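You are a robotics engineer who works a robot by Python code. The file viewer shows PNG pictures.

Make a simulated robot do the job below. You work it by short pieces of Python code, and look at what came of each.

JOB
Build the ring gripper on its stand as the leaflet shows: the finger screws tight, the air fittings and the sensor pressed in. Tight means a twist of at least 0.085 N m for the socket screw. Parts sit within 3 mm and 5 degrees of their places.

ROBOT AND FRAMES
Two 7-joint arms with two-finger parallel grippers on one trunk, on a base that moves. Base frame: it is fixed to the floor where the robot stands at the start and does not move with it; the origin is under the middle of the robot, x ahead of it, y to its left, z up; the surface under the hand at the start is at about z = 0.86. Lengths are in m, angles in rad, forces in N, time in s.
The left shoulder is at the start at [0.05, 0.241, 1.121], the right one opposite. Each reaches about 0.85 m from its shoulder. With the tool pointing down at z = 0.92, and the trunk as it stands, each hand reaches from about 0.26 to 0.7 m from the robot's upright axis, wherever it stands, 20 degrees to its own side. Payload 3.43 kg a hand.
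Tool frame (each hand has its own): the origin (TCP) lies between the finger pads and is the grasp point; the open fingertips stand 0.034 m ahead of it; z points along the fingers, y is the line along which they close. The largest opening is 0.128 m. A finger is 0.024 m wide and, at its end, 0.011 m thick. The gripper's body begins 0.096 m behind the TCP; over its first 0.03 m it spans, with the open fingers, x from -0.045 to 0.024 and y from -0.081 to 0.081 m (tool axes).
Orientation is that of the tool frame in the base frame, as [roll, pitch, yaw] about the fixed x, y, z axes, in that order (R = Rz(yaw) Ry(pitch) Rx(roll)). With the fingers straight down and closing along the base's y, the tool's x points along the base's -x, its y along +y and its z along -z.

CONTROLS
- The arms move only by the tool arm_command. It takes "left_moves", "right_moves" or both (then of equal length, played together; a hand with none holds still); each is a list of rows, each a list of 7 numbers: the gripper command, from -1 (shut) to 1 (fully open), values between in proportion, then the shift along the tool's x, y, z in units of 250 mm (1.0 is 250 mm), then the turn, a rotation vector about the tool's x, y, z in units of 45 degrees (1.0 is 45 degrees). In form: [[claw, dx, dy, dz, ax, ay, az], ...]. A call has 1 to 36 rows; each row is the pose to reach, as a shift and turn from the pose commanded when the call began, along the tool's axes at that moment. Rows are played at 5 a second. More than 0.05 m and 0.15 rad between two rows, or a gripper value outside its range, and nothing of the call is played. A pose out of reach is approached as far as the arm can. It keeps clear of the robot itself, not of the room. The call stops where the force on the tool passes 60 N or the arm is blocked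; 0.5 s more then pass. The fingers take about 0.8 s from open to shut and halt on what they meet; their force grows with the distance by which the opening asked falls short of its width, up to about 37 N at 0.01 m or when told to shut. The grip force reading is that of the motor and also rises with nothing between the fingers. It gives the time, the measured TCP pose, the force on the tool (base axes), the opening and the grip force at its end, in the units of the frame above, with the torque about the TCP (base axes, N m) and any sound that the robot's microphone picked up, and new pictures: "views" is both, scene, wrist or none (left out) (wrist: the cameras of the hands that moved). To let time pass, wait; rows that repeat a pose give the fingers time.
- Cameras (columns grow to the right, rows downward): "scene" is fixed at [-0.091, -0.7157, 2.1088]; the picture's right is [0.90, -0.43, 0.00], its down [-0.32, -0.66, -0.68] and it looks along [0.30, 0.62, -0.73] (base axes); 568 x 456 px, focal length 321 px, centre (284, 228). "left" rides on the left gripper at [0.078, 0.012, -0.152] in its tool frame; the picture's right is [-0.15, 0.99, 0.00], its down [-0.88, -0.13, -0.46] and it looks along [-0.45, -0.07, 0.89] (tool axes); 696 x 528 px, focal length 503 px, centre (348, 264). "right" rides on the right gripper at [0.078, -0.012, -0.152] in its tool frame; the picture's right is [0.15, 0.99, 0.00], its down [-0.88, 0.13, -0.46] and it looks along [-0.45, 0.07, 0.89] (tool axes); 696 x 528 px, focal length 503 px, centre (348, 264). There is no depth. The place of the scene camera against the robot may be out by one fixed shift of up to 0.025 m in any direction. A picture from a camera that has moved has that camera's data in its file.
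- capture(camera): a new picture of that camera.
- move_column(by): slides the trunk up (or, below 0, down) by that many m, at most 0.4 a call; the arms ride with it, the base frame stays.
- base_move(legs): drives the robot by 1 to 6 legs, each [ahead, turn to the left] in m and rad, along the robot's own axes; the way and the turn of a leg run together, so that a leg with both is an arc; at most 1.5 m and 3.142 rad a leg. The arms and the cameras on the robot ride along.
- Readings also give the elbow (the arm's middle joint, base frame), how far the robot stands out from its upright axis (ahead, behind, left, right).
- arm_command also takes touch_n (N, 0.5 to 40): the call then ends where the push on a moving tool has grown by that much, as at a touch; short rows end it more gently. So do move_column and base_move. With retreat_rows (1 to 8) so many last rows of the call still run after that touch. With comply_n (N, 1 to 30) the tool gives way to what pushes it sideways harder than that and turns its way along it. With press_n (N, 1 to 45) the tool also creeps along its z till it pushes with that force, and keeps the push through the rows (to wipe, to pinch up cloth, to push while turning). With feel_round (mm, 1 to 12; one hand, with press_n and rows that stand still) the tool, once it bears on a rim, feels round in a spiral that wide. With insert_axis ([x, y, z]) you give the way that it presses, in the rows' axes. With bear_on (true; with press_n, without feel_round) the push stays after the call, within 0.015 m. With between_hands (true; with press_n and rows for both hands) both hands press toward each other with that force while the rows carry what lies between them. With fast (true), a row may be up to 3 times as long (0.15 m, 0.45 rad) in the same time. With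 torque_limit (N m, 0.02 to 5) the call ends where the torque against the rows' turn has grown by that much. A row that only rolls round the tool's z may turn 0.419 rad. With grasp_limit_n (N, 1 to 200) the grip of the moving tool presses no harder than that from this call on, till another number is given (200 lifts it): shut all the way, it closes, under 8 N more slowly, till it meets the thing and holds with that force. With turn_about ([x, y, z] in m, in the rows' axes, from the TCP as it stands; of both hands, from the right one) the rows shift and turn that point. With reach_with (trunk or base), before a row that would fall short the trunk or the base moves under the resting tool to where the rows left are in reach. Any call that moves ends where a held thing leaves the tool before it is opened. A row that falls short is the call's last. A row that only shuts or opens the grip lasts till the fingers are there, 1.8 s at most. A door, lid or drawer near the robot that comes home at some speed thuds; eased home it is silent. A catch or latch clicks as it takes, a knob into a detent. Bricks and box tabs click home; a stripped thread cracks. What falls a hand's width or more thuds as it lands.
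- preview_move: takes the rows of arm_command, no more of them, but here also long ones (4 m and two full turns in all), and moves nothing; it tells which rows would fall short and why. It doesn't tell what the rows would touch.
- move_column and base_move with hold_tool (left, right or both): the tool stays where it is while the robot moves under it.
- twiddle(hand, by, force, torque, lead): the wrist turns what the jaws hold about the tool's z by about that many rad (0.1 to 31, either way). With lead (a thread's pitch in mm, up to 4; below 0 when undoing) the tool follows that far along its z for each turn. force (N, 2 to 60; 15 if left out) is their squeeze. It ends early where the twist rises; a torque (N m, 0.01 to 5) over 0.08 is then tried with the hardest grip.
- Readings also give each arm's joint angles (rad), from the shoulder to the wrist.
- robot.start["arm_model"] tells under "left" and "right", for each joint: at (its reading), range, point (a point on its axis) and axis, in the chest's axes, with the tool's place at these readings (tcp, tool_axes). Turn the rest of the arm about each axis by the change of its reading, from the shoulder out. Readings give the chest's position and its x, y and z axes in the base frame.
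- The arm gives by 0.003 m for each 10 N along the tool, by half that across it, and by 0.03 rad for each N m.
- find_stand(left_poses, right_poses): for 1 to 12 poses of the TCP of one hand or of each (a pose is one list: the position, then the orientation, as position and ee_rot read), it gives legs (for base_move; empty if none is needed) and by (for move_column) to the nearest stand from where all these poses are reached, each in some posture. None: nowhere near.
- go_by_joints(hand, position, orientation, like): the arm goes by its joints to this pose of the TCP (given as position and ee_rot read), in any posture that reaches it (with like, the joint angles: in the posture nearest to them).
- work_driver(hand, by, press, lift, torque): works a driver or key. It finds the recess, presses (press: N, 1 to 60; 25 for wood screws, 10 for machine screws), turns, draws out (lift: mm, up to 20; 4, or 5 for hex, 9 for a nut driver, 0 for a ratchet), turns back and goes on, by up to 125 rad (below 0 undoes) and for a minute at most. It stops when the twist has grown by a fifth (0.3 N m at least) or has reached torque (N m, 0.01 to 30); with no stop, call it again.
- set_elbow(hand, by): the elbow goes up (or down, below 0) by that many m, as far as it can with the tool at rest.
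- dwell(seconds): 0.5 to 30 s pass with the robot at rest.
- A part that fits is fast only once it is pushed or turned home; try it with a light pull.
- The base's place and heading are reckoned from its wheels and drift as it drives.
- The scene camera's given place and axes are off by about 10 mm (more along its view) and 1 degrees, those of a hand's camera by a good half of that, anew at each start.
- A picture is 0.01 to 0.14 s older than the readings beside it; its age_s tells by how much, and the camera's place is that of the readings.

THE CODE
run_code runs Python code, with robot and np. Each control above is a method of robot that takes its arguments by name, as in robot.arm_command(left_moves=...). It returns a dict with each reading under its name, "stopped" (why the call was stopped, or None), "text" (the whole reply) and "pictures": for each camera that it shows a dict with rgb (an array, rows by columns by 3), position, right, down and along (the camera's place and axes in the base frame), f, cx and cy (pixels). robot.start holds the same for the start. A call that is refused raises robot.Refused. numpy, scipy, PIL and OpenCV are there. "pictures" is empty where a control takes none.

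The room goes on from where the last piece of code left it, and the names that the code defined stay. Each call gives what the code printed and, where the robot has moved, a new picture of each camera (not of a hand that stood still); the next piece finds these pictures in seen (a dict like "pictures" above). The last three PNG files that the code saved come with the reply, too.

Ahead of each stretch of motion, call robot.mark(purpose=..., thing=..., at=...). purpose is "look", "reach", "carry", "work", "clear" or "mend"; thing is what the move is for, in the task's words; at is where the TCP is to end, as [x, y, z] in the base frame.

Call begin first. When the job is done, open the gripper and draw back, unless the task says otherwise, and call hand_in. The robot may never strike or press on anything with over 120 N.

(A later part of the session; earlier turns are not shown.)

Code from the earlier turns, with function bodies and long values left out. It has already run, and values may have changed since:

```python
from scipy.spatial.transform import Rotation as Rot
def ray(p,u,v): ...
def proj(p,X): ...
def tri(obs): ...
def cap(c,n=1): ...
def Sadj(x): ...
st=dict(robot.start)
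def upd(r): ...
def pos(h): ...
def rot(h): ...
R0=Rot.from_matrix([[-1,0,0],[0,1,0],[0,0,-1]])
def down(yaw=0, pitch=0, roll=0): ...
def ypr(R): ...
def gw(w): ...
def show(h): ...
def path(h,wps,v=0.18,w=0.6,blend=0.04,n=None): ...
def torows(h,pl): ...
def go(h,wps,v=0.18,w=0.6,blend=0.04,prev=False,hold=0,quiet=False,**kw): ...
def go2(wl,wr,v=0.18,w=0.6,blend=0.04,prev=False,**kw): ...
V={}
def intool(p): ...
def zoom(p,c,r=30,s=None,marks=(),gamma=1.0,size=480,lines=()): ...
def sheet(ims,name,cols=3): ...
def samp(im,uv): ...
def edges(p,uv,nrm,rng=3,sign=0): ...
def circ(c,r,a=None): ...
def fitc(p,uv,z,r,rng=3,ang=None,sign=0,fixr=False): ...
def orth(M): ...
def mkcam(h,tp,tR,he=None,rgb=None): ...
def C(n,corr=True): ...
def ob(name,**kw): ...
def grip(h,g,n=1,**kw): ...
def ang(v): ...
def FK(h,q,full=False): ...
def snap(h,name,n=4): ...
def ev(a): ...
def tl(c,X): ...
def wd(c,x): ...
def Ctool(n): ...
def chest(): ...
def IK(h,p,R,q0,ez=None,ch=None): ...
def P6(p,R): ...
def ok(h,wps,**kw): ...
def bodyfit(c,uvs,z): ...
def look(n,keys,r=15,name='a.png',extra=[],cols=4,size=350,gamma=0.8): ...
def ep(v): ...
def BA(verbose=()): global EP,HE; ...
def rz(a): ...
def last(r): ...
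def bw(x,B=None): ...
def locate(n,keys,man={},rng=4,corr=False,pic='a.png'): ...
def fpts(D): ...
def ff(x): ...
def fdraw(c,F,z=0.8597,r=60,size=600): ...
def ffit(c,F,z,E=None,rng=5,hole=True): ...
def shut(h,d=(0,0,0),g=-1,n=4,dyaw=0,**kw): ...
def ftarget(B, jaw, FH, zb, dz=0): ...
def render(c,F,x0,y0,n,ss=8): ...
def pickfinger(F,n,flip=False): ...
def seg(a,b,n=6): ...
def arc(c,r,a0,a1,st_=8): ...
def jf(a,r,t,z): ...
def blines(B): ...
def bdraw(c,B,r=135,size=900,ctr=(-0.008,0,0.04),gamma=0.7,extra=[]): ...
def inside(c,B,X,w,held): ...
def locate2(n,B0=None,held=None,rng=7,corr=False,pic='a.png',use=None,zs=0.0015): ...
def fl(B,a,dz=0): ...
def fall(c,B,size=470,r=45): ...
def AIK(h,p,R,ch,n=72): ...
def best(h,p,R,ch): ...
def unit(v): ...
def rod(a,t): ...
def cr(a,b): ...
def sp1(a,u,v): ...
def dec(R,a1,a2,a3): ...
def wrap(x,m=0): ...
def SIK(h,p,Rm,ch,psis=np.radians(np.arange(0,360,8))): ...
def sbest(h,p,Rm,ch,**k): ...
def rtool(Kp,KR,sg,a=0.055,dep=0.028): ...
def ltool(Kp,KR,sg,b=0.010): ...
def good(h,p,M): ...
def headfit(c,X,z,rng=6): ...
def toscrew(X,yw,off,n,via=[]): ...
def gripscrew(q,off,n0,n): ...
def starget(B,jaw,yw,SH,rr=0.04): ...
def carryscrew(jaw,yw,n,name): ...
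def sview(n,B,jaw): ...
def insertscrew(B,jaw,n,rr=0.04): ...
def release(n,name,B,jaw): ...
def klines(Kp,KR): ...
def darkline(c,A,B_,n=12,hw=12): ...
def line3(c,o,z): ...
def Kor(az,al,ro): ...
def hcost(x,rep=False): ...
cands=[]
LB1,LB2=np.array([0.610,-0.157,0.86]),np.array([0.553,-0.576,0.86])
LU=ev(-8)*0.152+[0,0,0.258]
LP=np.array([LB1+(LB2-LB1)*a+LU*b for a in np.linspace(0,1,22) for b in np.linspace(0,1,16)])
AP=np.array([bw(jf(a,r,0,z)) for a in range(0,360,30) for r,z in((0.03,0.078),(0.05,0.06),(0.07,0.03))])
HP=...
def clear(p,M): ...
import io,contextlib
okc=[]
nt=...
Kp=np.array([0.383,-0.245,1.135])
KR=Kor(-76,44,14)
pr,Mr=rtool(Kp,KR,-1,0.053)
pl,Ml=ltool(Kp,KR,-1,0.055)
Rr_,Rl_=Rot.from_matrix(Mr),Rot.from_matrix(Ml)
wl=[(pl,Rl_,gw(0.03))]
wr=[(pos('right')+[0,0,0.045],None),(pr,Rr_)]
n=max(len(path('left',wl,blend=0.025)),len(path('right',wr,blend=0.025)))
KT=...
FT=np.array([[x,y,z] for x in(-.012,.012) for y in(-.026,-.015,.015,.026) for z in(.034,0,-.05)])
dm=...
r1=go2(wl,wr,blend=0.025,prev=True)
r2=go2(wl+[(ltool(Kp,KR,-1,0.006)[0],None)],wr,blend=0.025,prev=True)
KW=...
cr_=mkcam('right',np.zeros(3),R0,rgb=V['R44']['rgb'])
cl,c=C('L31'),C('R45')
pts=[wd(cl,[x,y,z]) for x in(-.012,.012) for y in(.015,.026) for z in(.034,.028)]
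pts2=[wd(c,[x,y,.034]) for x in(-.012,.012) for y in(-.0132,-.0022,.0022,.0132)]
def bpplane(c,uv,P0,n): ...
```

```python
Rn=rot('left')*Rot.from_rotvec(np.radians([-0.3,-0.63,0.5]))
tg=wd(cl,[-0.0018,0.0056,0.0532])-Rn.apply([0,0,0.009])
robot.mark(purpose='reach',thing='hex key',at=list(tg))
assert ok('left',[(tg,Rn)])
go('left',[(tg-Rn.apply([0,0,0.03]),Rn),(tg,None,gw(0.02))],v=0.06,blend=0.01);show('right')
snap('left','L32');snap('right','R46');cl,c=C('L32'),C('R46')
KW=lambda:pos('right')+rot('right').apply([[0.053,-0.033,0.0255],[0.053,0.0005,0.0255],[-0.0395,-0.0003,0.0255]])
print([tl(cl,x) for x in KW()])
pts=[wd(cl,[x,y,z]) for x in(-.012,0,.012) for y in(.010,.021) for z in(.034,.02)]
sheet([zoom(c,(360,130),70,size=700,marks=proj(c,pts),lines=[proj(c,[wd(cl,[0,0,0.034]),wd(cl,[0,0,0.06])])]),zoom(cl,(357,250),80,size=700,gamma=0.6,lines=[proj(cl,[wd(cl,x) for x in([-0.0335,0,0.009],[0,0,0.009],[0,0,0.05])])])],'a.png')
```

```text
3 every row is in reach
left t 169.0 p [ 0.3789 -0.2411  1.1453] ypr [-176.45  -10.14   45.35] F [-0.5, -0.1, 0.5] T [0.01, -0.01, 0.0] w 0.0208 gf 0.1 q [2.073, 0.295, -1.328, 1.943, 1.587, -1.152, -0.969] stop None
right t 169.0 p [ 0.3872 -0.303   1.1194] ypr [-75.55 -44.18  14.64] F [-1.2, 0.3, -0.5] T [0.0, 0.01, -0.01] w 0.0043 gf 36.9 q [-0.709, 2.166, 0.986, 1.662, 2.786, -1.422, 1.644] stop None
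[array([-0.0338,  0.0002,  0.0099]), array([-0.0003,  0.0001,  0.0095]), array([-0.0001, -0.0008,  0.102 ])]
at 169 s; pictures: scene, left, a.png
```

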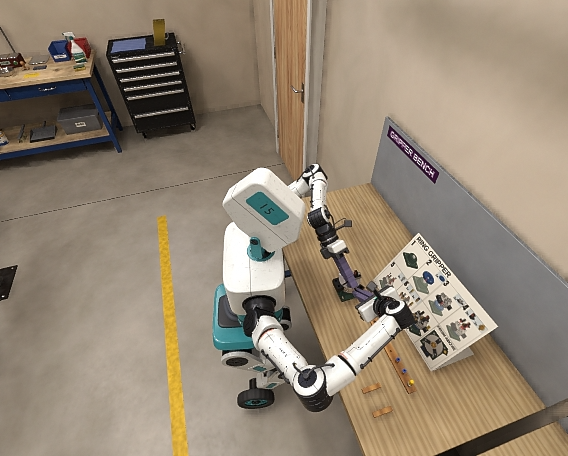

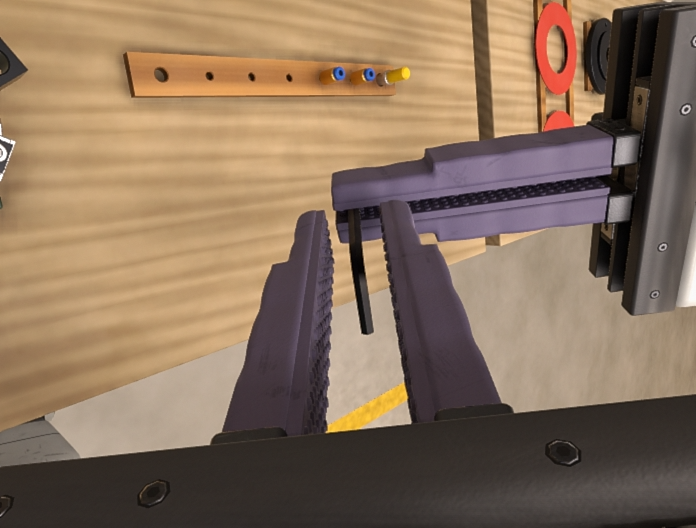

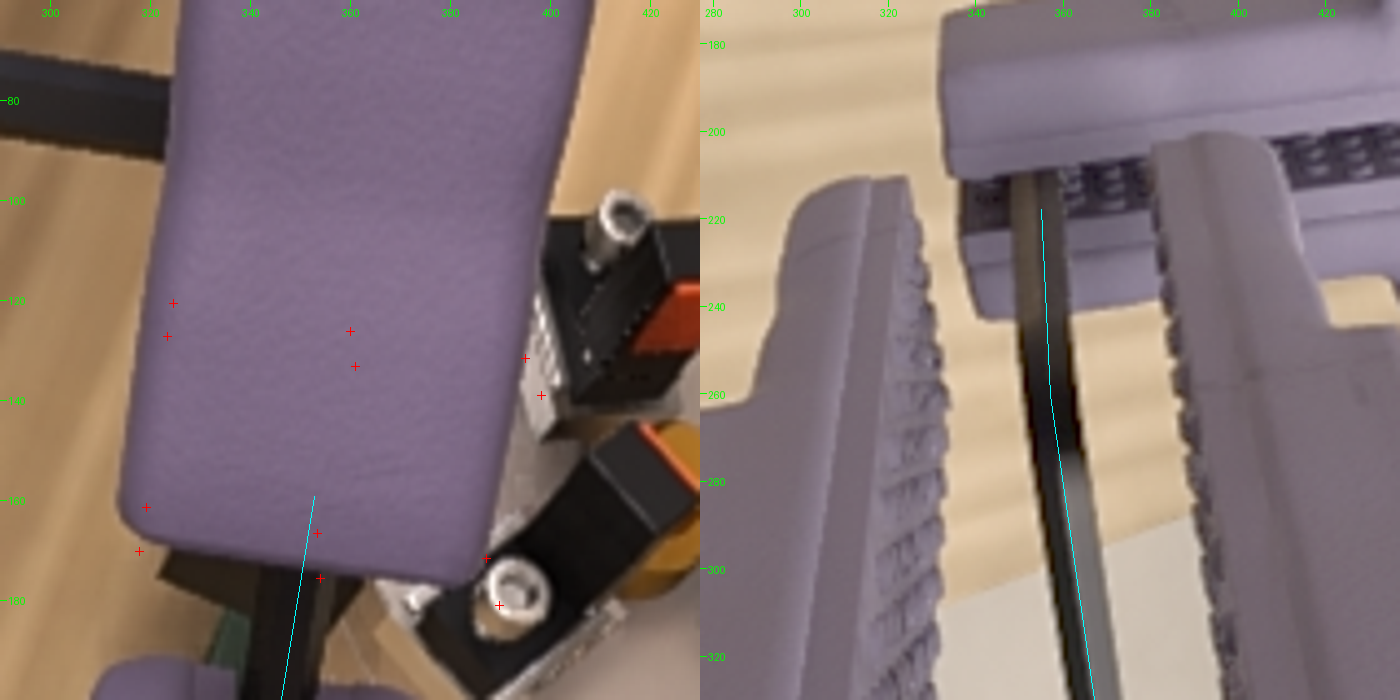

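```python
shut('left',rot('left').apply([0.0003,-0.0004,0]),grasp_limit_n=200,n=5);show('right')
HO=dict(l=(pos('left'),rot('left')),r=(pos('right'),rot('right')))
if 0.002<st['left_gripper_width']<0.0065 and st['left_gripper_force']>30:
    robot.mark(purpose='clear',thing='hex key',at=list(pos('right')+rot('right').apply([0,0,-0.05])))
    grip('right',gw(0.022));show('left')
snap('left','L33');snap('right','R47');cl,c=C('L33'),C('R47')
sheet([zoom(c,(345,240),90,size=700,gamma=0.7,lines=[proj(c,[wd(cl,[0,0,0.034]),wd(cl,[0,0,0.102])])]),zoom(cl,(357,250),90,size=700,gamma=0.6,lines=[proj(cl,[wd(cl,x) for x in([-0.0335,0,0.009],[0,0,0.009],[0,0,0.102])])])],'a.png')
```

```text
left t 170.7 p [ 0.3799 -0.2419  1.1457] ypr [-176.39  -10.14   45.3 ] F [0.5, 0.6, -0.1] T [0.06, -0.02, 0.01] w 0.0042 gf 36.7 q [2.072, 0.295, -1.328, 1.939, 1.587, -1.152, -0.972] stop None
right t 170.7 p [ 0.3873 -0.3031  1.1195] ypr [-75.55 -44.18  14.64] F [0.0, -0.3, 0.0] T [0.01, -0.01, 0.01] w 0.0043 gf 36.9 q [-0.709, 2.166, 0.986, 1.662, 2.786, -1.422, 1.644] stop None
right t 171.5 p [ 0.3873 -0.3031  1.1194] ypr [-75.61 -44.18  14.3 ] F [-0.6, -0.4, -0.3] T [-0.03, 0.0, 0.01] w 0.0225 gf 0.0 q [-0.709, 2.168, 0.986, 1.658, 2.787, -1.426, 1.644] stop None
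left t 171.5 p [ 0.3797 -0.242   1.1456] ypr [-176.33  -10.03   45.41] F [-0.3, -0.6, 0.4] T [-0.02, 0.01, -0.02] w 0.0042 gf 37.2 q [2.072, 0.295, -1.328, 1.941, 1.587, -1.152, -0.972] stop None
at 172 s; pictures: scene, right, left, a.png
```

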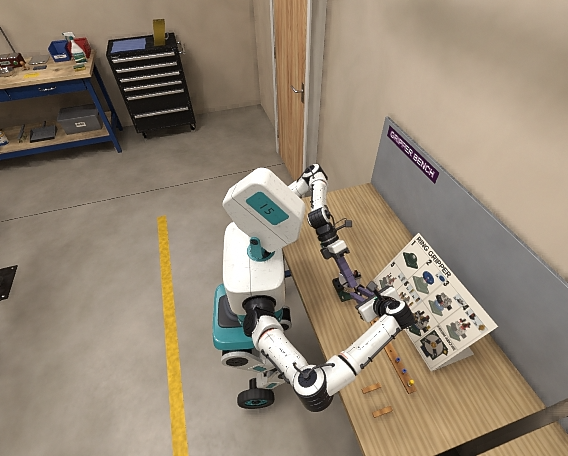

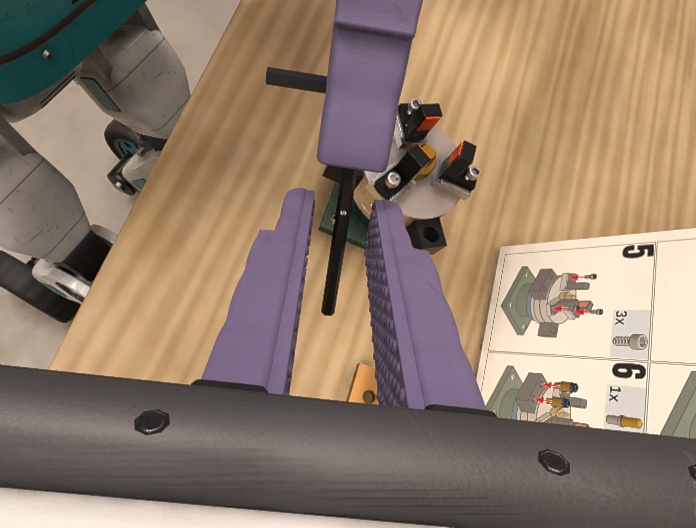

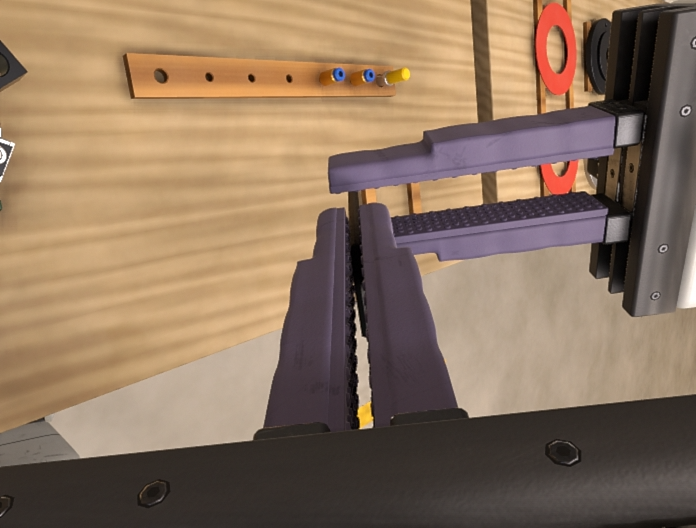

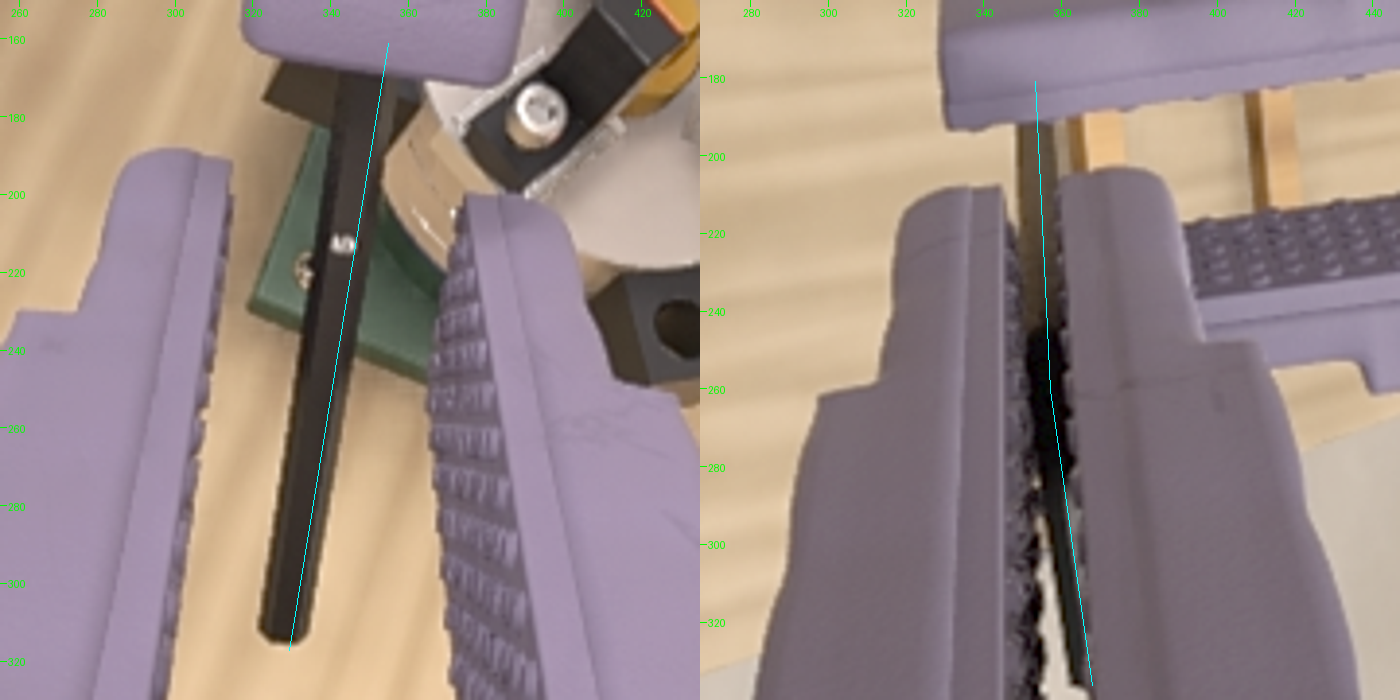

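```python
BP=np.array([0.4732,-0.1485,0.911,-7.3]);KTIP=np.array([0.0003,0,0.1018])
def head(B,a,z=0.0597): return bw(jf(a,.04,0,z),B)
wr=[(pos('right')+rot('right').apply([0,0,-0.03]),None),(pos('right')+[-0.035,-0.10,0.01],None)]
tg=head(BP,-120)+[0,0,0.1018+0.009]
wl=[(tg+[-0.004,-0.005,0.03],down(-150)),(tg,None)]
if ok('right',wr):
    go('right',wr,v=0.12,blend=0.012)
    tips=np.array([p+R.apply(KTIP) for p,R,g in path('left',wl,v=0.1,w=0.5,blend=0.012)]);print(tips.round(3))
    print(min(np.linalg.norm(t_-(pos('right')+rot('right').apply([0,0,0.034]))) for t_ in tips))
    ok('left',wl+[(tg-[0,0,0.02],None)])
```

```text
6 every row is in reach
right t 173.4 p [ 0.3538 -0.4024  1.1295] ypr [-75.78 -44.12  14.36] F [0.0, -0.3, -0.4] T [-0.03, 0.02, 0.04] w 0.0225 gf 0.0 q [-0.668, 2.047, 0.934, 1.457, 2.737, -1.709, 1.513] stop None
[[ 0.399 -0.311  1.073]
 [ 0.404 -0.303  1.067]
 [ 0.41  -0.291  1.059]
 [ 0.416 -0.279  1.051]
 [ 0.422 -0.266  1.043]
 [ 0.427 -0.253  1.036]
 [ 0.431 -0.241  1.03 ]
 [ 0.435 -0.228  1.024]
 [ 0.439 -0.215  1.019]
 [ 0.442 -0.202  1.015]
 [ 0.444 -0.19   1.01 ]
 [ 0.447 -0.183  0.997]
 [ 0.449 -0.181  0.984]
 [ 0.449 -0.18   0.98 ]]
0.08602693062943519
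12 every row is in reach
at 173 s; pictures: scene, right
```

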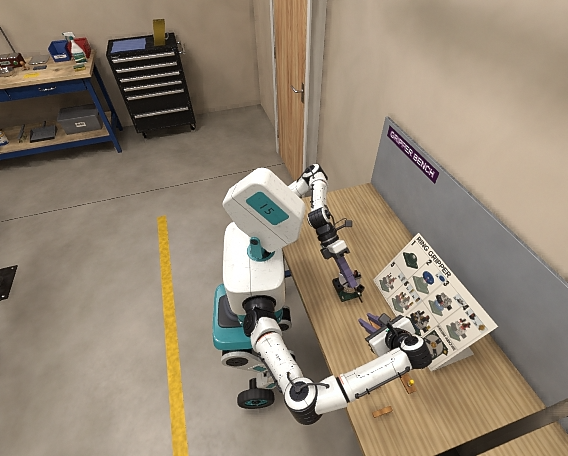

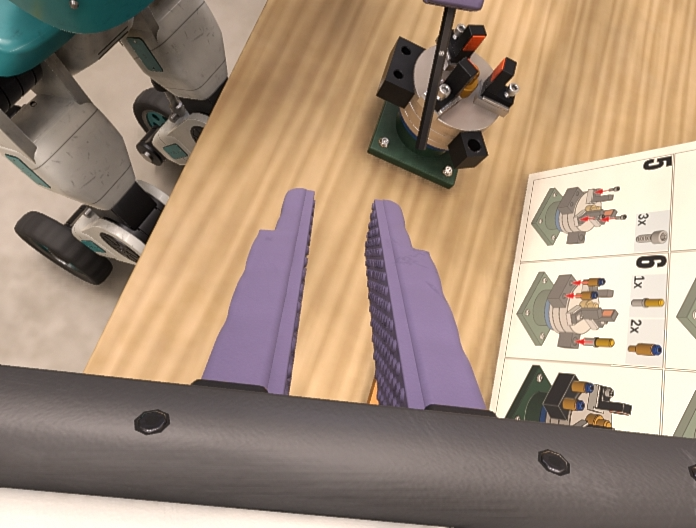

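```python
wl=[(tg+[-0.004,-0.005,0.03],down(-165)),(tg,None)]
assert ok('left',wl+[(tg-[0,0,0.02],None)])
robot.mark(purpose='carry',thing='hex key to the first finger screw',at=list(tg))
r=go('left',wl,v=0.1,w=0.5,blend=0.012);last(r)
HK=([-0.004,-0.004,0.03],[0.004,0.004,0.104])
def kview(nl,nr,a,hz=0.0597):
    snap('left',nl);snap('right',nr)
    Bl,cl=locate2(nl,BP,held=HK,pic=None);Br,c=locate2(nr,BP,pic=None,rng=5)
    kl=np.array([wd(cl,KTIP*[1,1,0.6]),wd(cl,KTIP)]);kr=kl-Bl[:3]+Br[:3]
    print('head - tip (left view)',head(Bl,a,hz)-kl[1])
    sheet([zoom(cl,proj(cl,head(Bl,a,hz)),30,size=500,gamma=0.6,lines=[proj(cl,kl),proj(cl,circ(head(Bl,a,hz),0.0047)),proj(cl,circ(kl[1],0.0027))]),zoom(c,proj(c,head(Br,a,hz)),25,size=500,gamma=0.6,lines=[proj(c,kr),proj(c,circ(head(Br,a,hz),0.0047))]),bdraw(cl,Bl,110,500),
           zoom(cl,proj(cl,head(Bl,a,hz)),30,size=500,gamma=0.6),zoom(c,proj(c,head(Br,a,hz)),25,size=500,gamma=0.6),bdraw(c,Br,80,500)],'a.png')
    return Bl,cl,Br,c
Bl,cl,Br,c=kview('L34','R48',-120)
```

```text
11 every row is in reach
left t 176.4 p [ 0.4475 -0.1801  1.0807] ypr [-165.45   -0.     -0.15] F [-0.3, 0.6, 0.3] T [0.01, 0.01, 0.03] w 0.0042 gf 37.2 q [2.051, 0.049, -1.492, 1.307, 2.016, -1.784, -1.215] stop None
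left joints allow a turn about the tool's z of: [1.745, -4.538]
L34 body [ 0.4711 -0.1471  0.9094 -7.1075] n 175 med 0.43
R48 body [ 0.4739 -0.1468  0.9131 -7.7345] n 164 med 0.39
head - tip (left view) [-0.0007  0.0007 -0.0098]
at 176 s; pictures: scene, left, a.png
```

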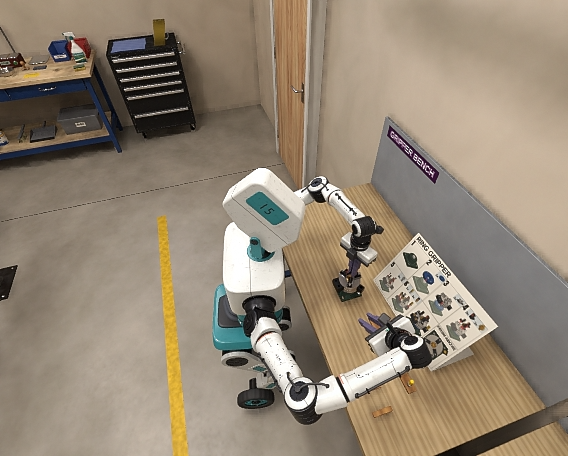

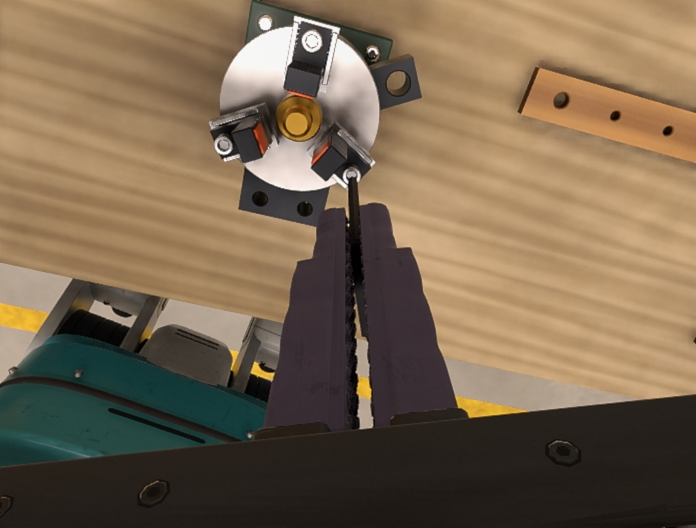

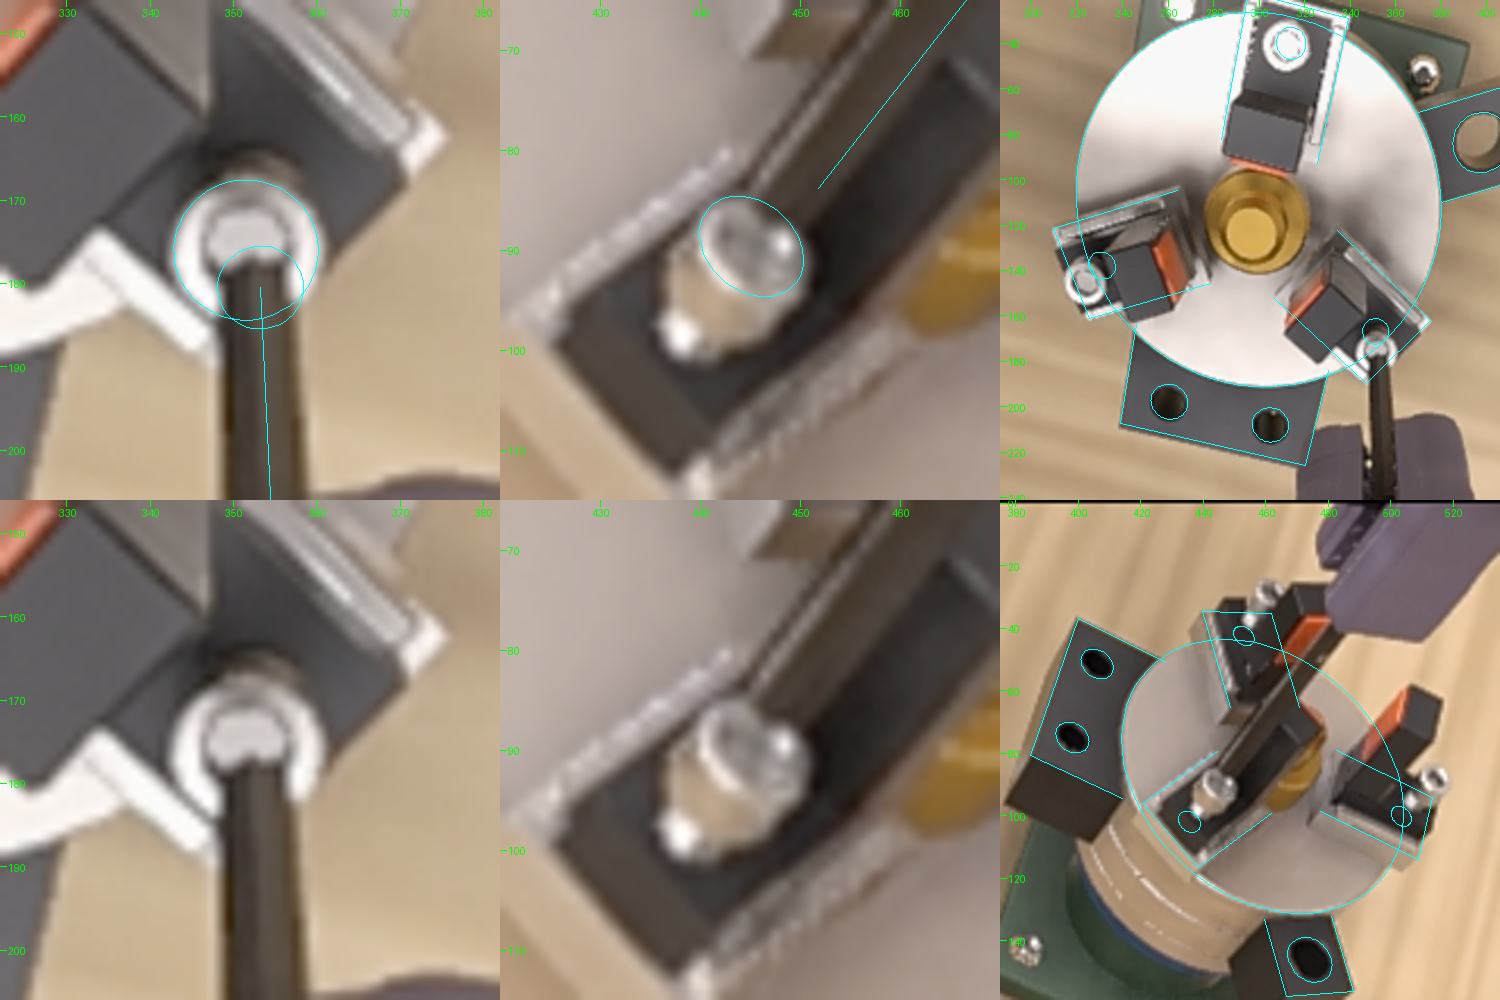

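```python
KTIP=np.array([-0.0007,0,0.1018])
def overhead(Bl,cl,a,gap=0.006,hz=0.0597):
    d=head(Bl,a,hz)-wd(cl,KTIP)+[0,0,gap];print(d);assert np.linalg.norm(d)<0.009
    go('left',[(pos('left')+d,None)],v=0.02)
robot.mark(purpose='work',thing='first finger screw',at=list(head(Bl,-120)+[0,0,0.095]))
overhead(Bl,cl,-120)
r=upd(robot.work_driver(hand='left',by=45,press=10,lift=5,torque=0.2));show('left');last(r)
Bl,cl,Br,c=kview('L35','R49',-120)
```

```text
[ 0.0003  0.001  -0.0038]
left t 177.0 p [ 0.4471 -0.1787  1.0778] ypr [-165.45   -0.     -0.15] F [-0.3, 0.8, 0.0] T [0.0, 0.03, 0.02] w 0.0042 gf 37.3 q [2.044, 0.054, -1.494, 1.319, 2.012, -1.777, -1.211] stop None
left t 234.5 p [ 0.4496 -0.1779  1.076 ] ypr [120.99   0.29   0.55] F [-0.8, 0.3, -0.5] T [0.04, -0.03, 0.01] w 0.0042 gf 37.3 q [1.827, 0.01, -1.197, 1.314, 1.754, -1.99, -2.429] stop None
turned: 2.112
L35 body [ 0.4717 -0.1455  0.9102 -6.6893] n 105 med 0.25
R49 body [ 0.4732 -0.1463  0.9142 -7.7794] n 164 med 0.38
head - tip (left view) [-0.0003 -0.0002 -0.0043]
at 235 s; pictures: scene, left, a.png
```

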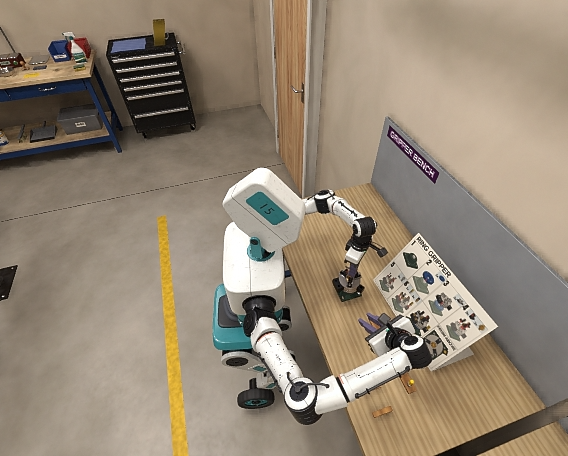

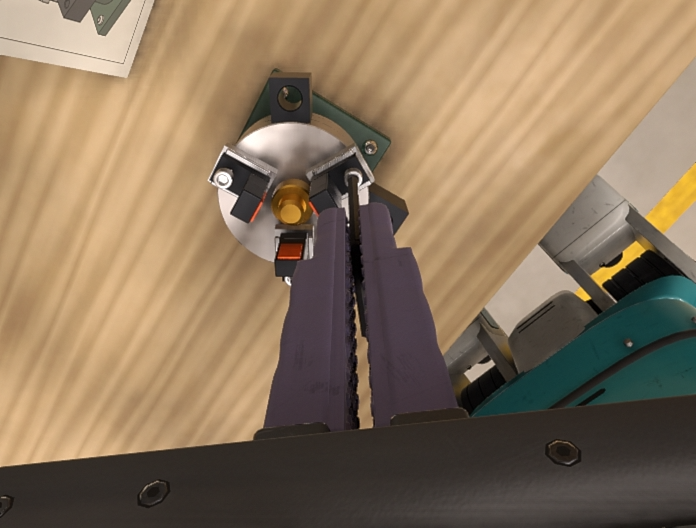

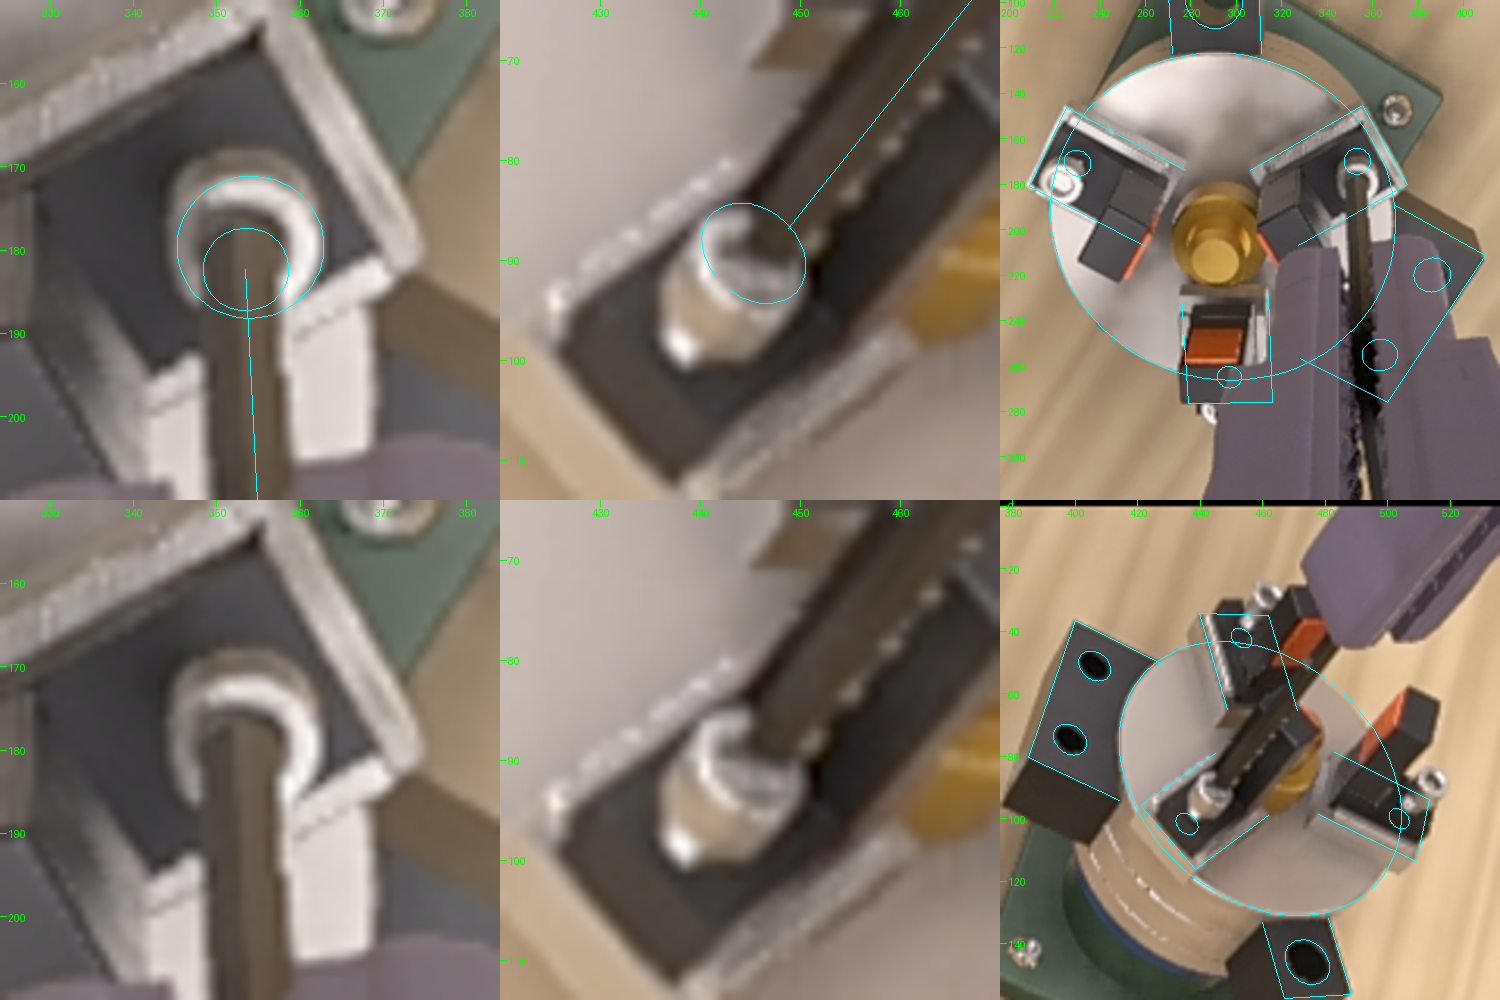

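```python
print(r['text']);print([k for k in r if k not in robot.start])
for dz in(0,0.05,0.09):
    o=[a for a in SIK('left',pos('left')-[0,0,0.008],rot('left').as_matrix(),(chest()[0]+[0,0,dz],chest()[1])) if a[0]>0];print(dz,[(a[1].round(2),a[2].round(2)) for a in o[::2]])
```

```text
time_s: 234.5
left_position: [0.4496, -0.1779, 1.076]
left_ee_rot: [3.132, 0.005, -1.03]
left_ft_force: [-0.8, 0.3, -0.5]
left_ft_torque: [0.04, -0.03, 0.01]
left_gripper_width: 0.0042
left_gripper_force: 37.3
left_joint angles: [1.827, 0.01, -1.197, 1.314, 1.754, -1.99, -2.429]
left_elbow: [0.4756, 0.0943, 1.1878]
right_position: [0.3531, -0.4014, 1.1304]
right_ee_rot: [2.891, -0.77, 1.819]
right_ft_force: [0.4, 0.4, 0.4]
right_ft_torque: [-0.02, -0.03, -0.02]
right_gripper_width: 0.0225
right_gripper_force: 0.0
right_joint angles: [-0.667, 2.047, 0.934, 1.459, 2.737, -1.709, 1.513]
right_elbow: [0.0491, -0.5307, 1.2172]
trunk travel left (down, up): [-0.273, 0.128]
robot x, y, heading: [0.074, -0.001, -0.347]
stands out: [0.493, 0.28, 0.299, 0.574]
chest position: [0.0747, -0.0006, 1.1018]
chest axes: [[0.9405, -0.3398, 0.0001], [0.3398, 0.9405, 0.0], [0.0, 0.0, 1.0]]
turned: 2.112
['turned']
0 [(array([ 1.83,  0.03, -1.24,  1.34,  1.78, -1.95, -2.42]), array([0.48, 0.1 , 1.19])), (array([ 2.  ,  0.07, -1.47,  1.34,  1.98, -1.78, -2.48]), array([0.47, 0.11, 1.23])), (array([ 2.17,  0.06, -1.7 ,  1.34,  2.18, -1.63, -2.57]), array([0.45, 0.12, 1.28])), (array([ 2.34,  0.02, -1.93,  1.34,  2.4 , -1.5 , -2.68]), array([0.41, 0.12, 1.31])), (array([ 2.49, -0.05, -2.15,  1.34,  2.64, -1.39, -2.83]), array([0.38, 0.11, 1.34]))]
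0.05 [(array([ 1.66,  0.03, -1.18,  1.44,  1.63, -1.97, -2.38]), array([0.49, 0.1 , 1.19])), (array([ 1.84,  0.08, -1.41,  1.44,  1.82, -1.78, -2.41]), array([0.49, 0.11, 1.24])), (array([ 2.02,  0.09, -1.63,  1.44,  2.02, -1.6 , -2.48]), array([0.47, 0.12, 1.28])), (array([ 2.2 ,  0.06, -1.86,  1.44,  2.24, -1.45, -2.58]), array([0.44, 0.12, 1.33])), (array([ 2.36, -0.01, -2.08,  1.44,  2.47, -1.31, -2.71]), array([0.41, 0.11, 1.37])), (array([ 2.51, -0.12, -2.28,  1.44,  2.73, -1.22, -2.88]), array([0.37, 0.1 , 1.39]))]
0.09 [(array([ 1.5 ,  0.02, -1.13,  1.5 ,  1.47, -2.  , -2.38]), array([0.49, 0.09, 1.18])), (array([ 1.68,  0.08, -1.34,  1.5 ,  1.68, -1.81, -2.38]), array([0.5 , 0.11, 1.23])), (array([ 1.87,  0.1 , -1.57,  1.5 ,  1.87, -1.62, -2.42]), array([0.49, 0.12, 1.28])), (array([ 2.05,  0.08, -1.79,  1.5 ,  2.08, -1.44, -2.49]), array([0.47, 0.12, 1.33])), (array([ 2.23,  0.02, -2.01,  1.5 ,  2.3 , -1.29, -2.61]), array([0.44, 0.11, 1.38])), (array([ 2.39, -0.07, -2.21,  1.5 ,  2.56, -1.16, -2.76]), array([0.4 , 0.1 , 1.41])), (array([ 2.53, -0.2 , -2.4 ,  1.5 ,  2.84, -1.08, -2.96]), array([0.35, 0.08, 1.43]))]
at 235 s; pictures: none, as the robot has not moved
```

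```python
def rollrows(a,step,g=-1,dz=0,pre=0,ease=True):
    n=int(np.ceil(abs(a)/step));w_=np.ones(n+2 if ease else n)
    if ease: w_[0]=w_[-1]=0.5
    t=np.cumsum(w_)/w_.sum()*a
    return [[g,0,0,dz/0.25,0,0,0]]*pre+[[g,0,0,dz/0.25,0,0,x/(np.pi/4)] for x in t]
rows=rollrows(-np.radians(300),0.41)
r=robot.preview_move(left_moves=rows);print(r['text'])
if 'every row' in r['text']:
    r=upd(robot.arm_command(left_moves=rows));show('left');last(r)
    Bl,cl,Br,c=kview('L36','R50',-120)
```

```text
every row is in reach
left t 237.9 p [ 0.4488 -0.1791  1.0766] ypr [61.   -0.34  0.49] F [-0.5, 0.6, 0.0] T [0.01, -0.02, 0.0] w 0.0042 gf 36.7 q [2.386, -0.002, -1.979, 1.316, 2.468, -1.491, 2.508] stop None
left joints allow a turn about the tool's z of: [5.76, -0.698]
L36 body [ 0.4734 -0.1463  0.9121 -7.0521] n 148 med 0.35
R50 body [ 0.473  -0.1467  0.9141 -7.6652] n 165 med 0.35
head - tip (left view) [ 0.0013  0.0004 -0.003 ]
at 238 s; pictures: scene, left, a.png
```

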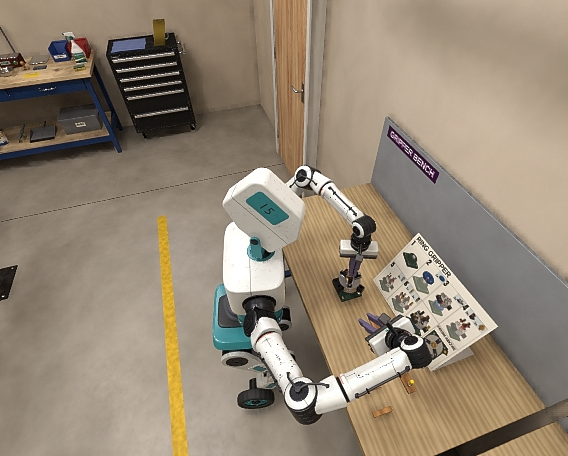

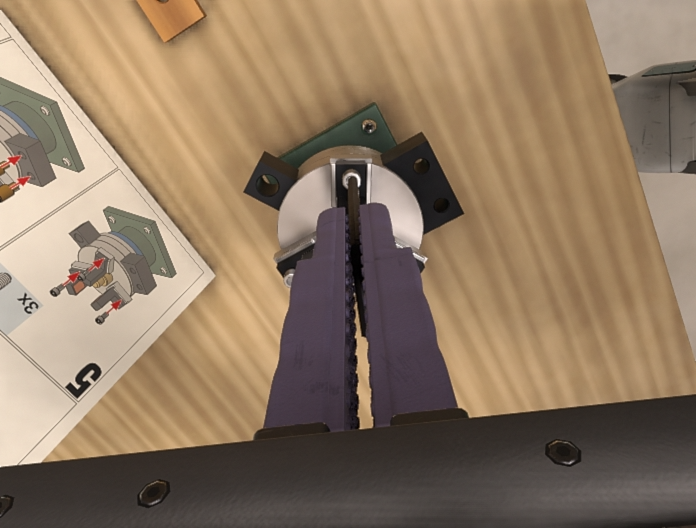

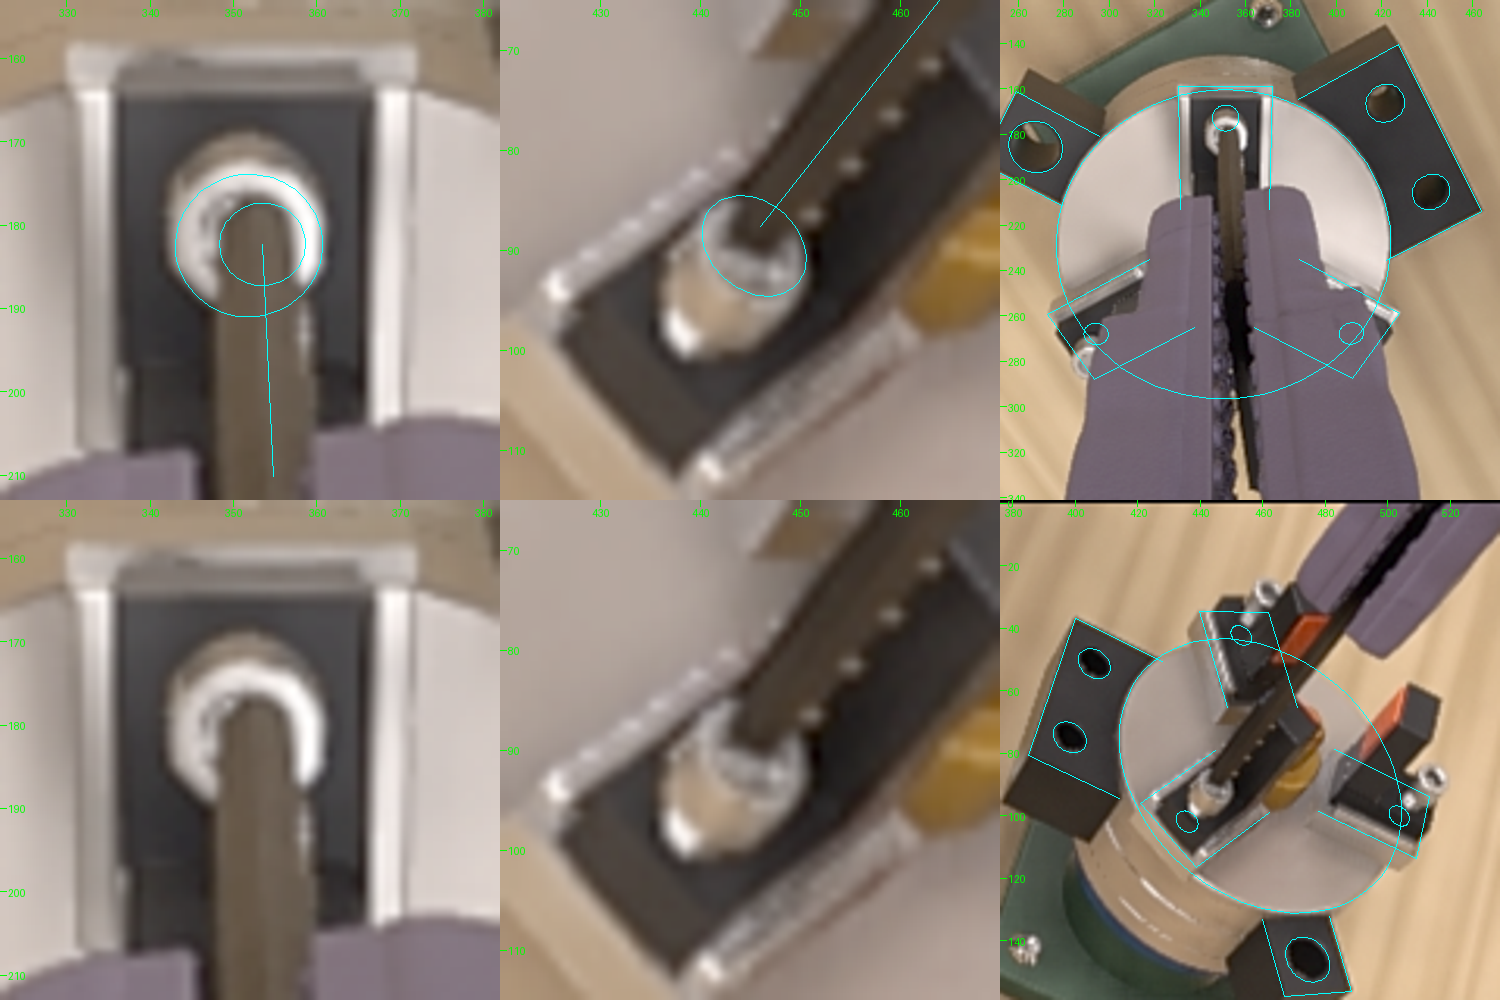

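```python
KTIP=np.array([-0.0004,0,0.1018])
go('left',[(pos('left')+[0.0012,0.0002,-0.0015],None)],v=0.02)
r=upd(robot.arm_command(left_moves=rollrows(np.radians(65),0.15,pre=2),press_n=7,torque_limit=0.2));show('left');last(r)
Bl,cl,Br,c=kview('L37','R51',-120)
```

```text
left t 238.3 p [ 0.4509 -0.1782  1.0752] ypr [60.77 -0.23  0.44] F [0.7, 0.1, -0.4] T [0.02, -0.02, 0.02] w 0.0042 gf 37.0 q [2.384, 0.0, -1.981, 1.318, 2.466, -1.489, 2.505] stop None
left t 241.1 p [ 0.4499 -0.1786  1.0698] ypr [-3.93 -0.23  0.21] F [-0.5, -1.1, 6.3] T [0.08, 0.03, -0.03] w 0.0042 gf 37.2 q [2.203, 0.047, -1.742, 1.325, 2.22, -1.613, 1.511] stop None
left joints allow a turn about the tool's z of: [4.538, -1.745]
L37 body [ 0.4744 -0.1465  0.9107 -7.3422] n 118 med 0.42
R51 body [ 0.4721 -0.1469  0.9145 -7.6012] n 165 med 0.37
head - tip (left view) [ 0.0002 -0.0001  0.0024]
at 241 s; pictures: scene, left, a.png
```

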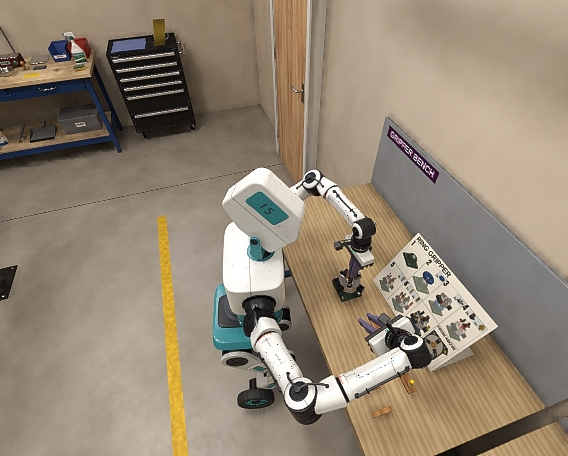

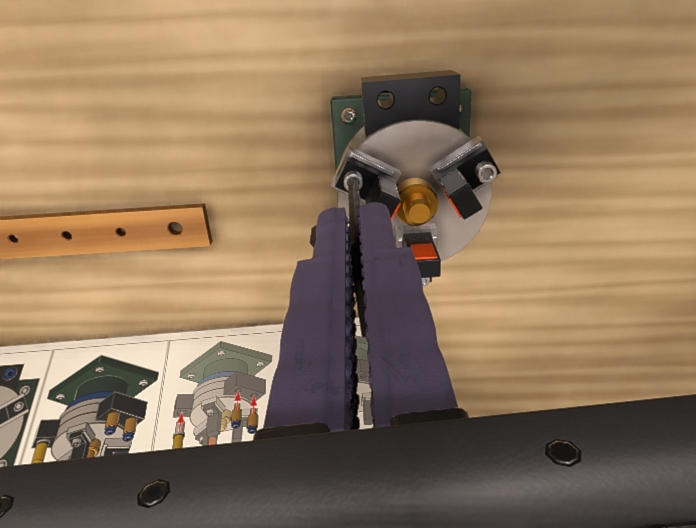

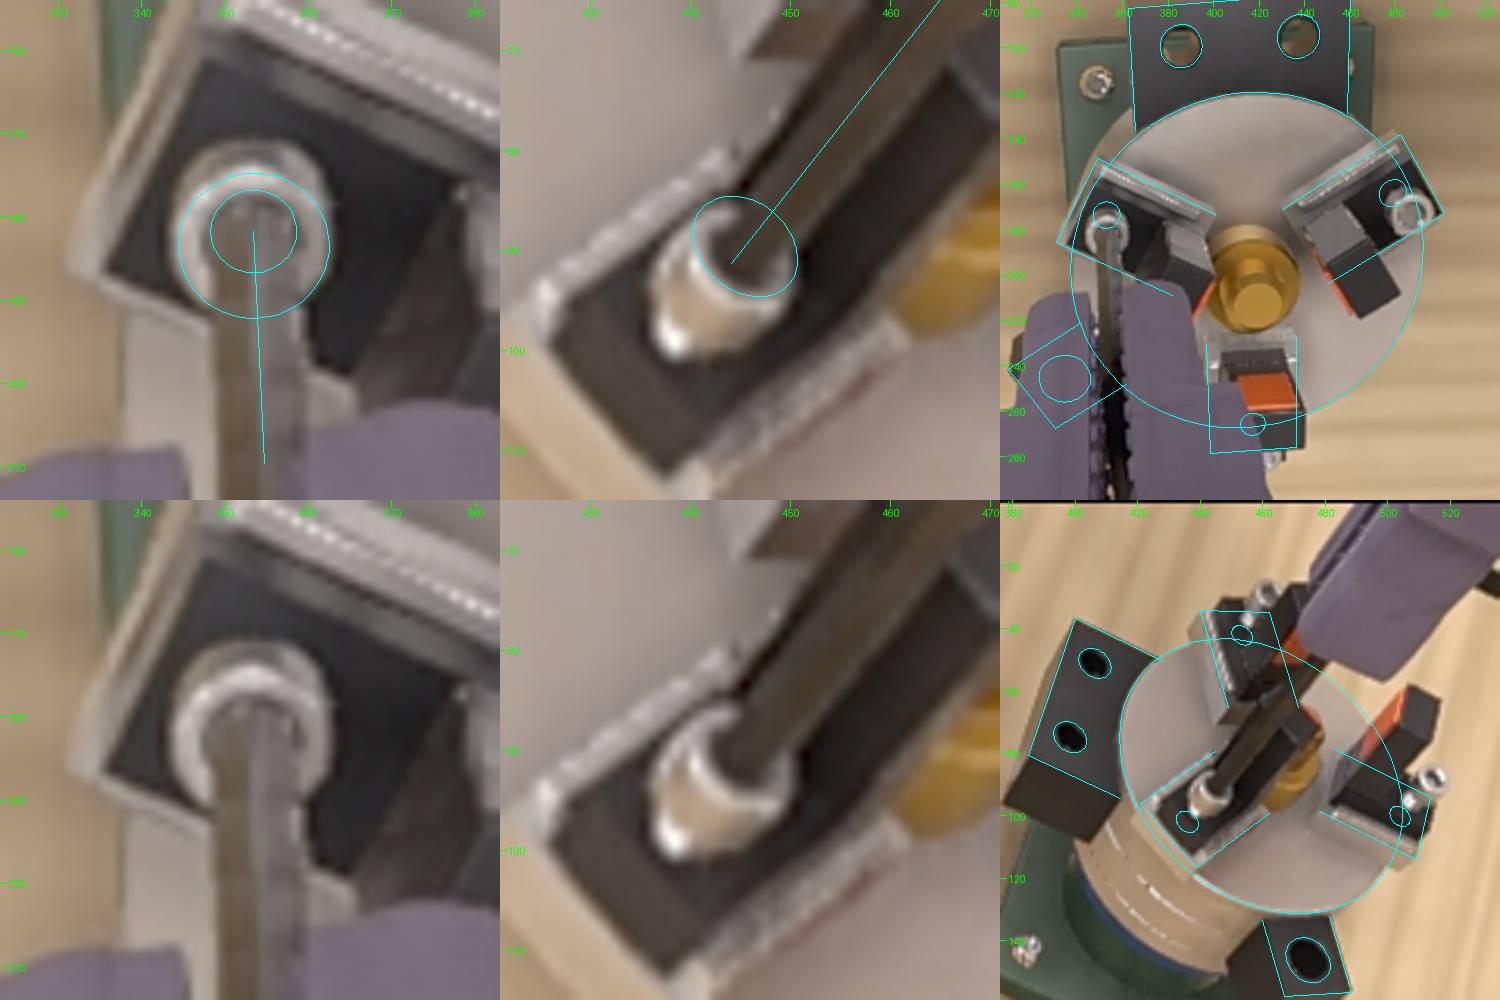

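```python
def stroke(deg,step=0.25,pre=2,tl_=0.2,pn=7):
    r=upd(robot.arm_command(left_moves=rollrows(np.radians(deg),step,pre=pre),press_n=pn,torque_limit=tl_));show('left')
    x=[l for l in r['text'].split('\n') if not l.startswith(('time_s','left_','right_','trunk','robot x','stands','chest','left joints','stopped'))]
    if x: print(x)
    return r
def windback(deg,lift=0.008):
    rows=[[-1,0,0,-lift/0.5,0,0,0]]+rollrows(-np.radians(deg),0.41,dz=-lift,pre=1)
    r=upd(robot.arm_command(left_moves=rows));show('left');return r
cnt=[0]
def sidepic(a,size=350):
    cnt[0]+=1;n='RS%d'%cnt[0];snap('right',n);c=C(n);B_=Br+np.r_[V[n]['tp']-V['R51']['tp'],0]*0
    return zoom(c,proj(C('R51'),head(BrRef,a,0.054)),22,size=size,gamma=0.6)
BrRef=Br.copy()
ims=[sidepic(-120)]
r=stroke(235,pre=0);ims.append(sidepic(-120))
if not r['stopped']:
    windback(300);ims.append(sidepic(-120))
    Bl,cl,Br,c=kview('L38','R52',-120)
sheet(ims,'b.png',4)
```

```text
left t 245.4 p [ 0.4504 -0.1785  1.0693] ypr [121.04   0.34   0.49] F [-1.4, -0.7, 6.6] T [0.02, 0.1, -0.02] w 0.0042 gf 37.3 q [1.806, 0.016, -1.196, 1.332, 1.738, -1.984, -2.424] stop None
left t 249.2 p [ 0.4513 -0.1797  1.073 ] ypr [60.77 -0.17  0.72] F [0.0, 0.0, -0.9] T [0.01, -0.02, -0.04] w 0.0042 gf 37.0 q [2.407, -0.017, -2.025, 1.307, 2.51, -1.475, 2.475] stop None
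L38 body [ 0.4738 -0.1463  0.9112 -7.4107] n 149 med 0.28
R52 body [ 0.4734 -0.148   0.9133 -7.6188] n 164 med 0.4
head - tip (left view) [-0.0007  0.001  -0.0003]
at 249 s; pictures: scene, left, a.png, b.png
```

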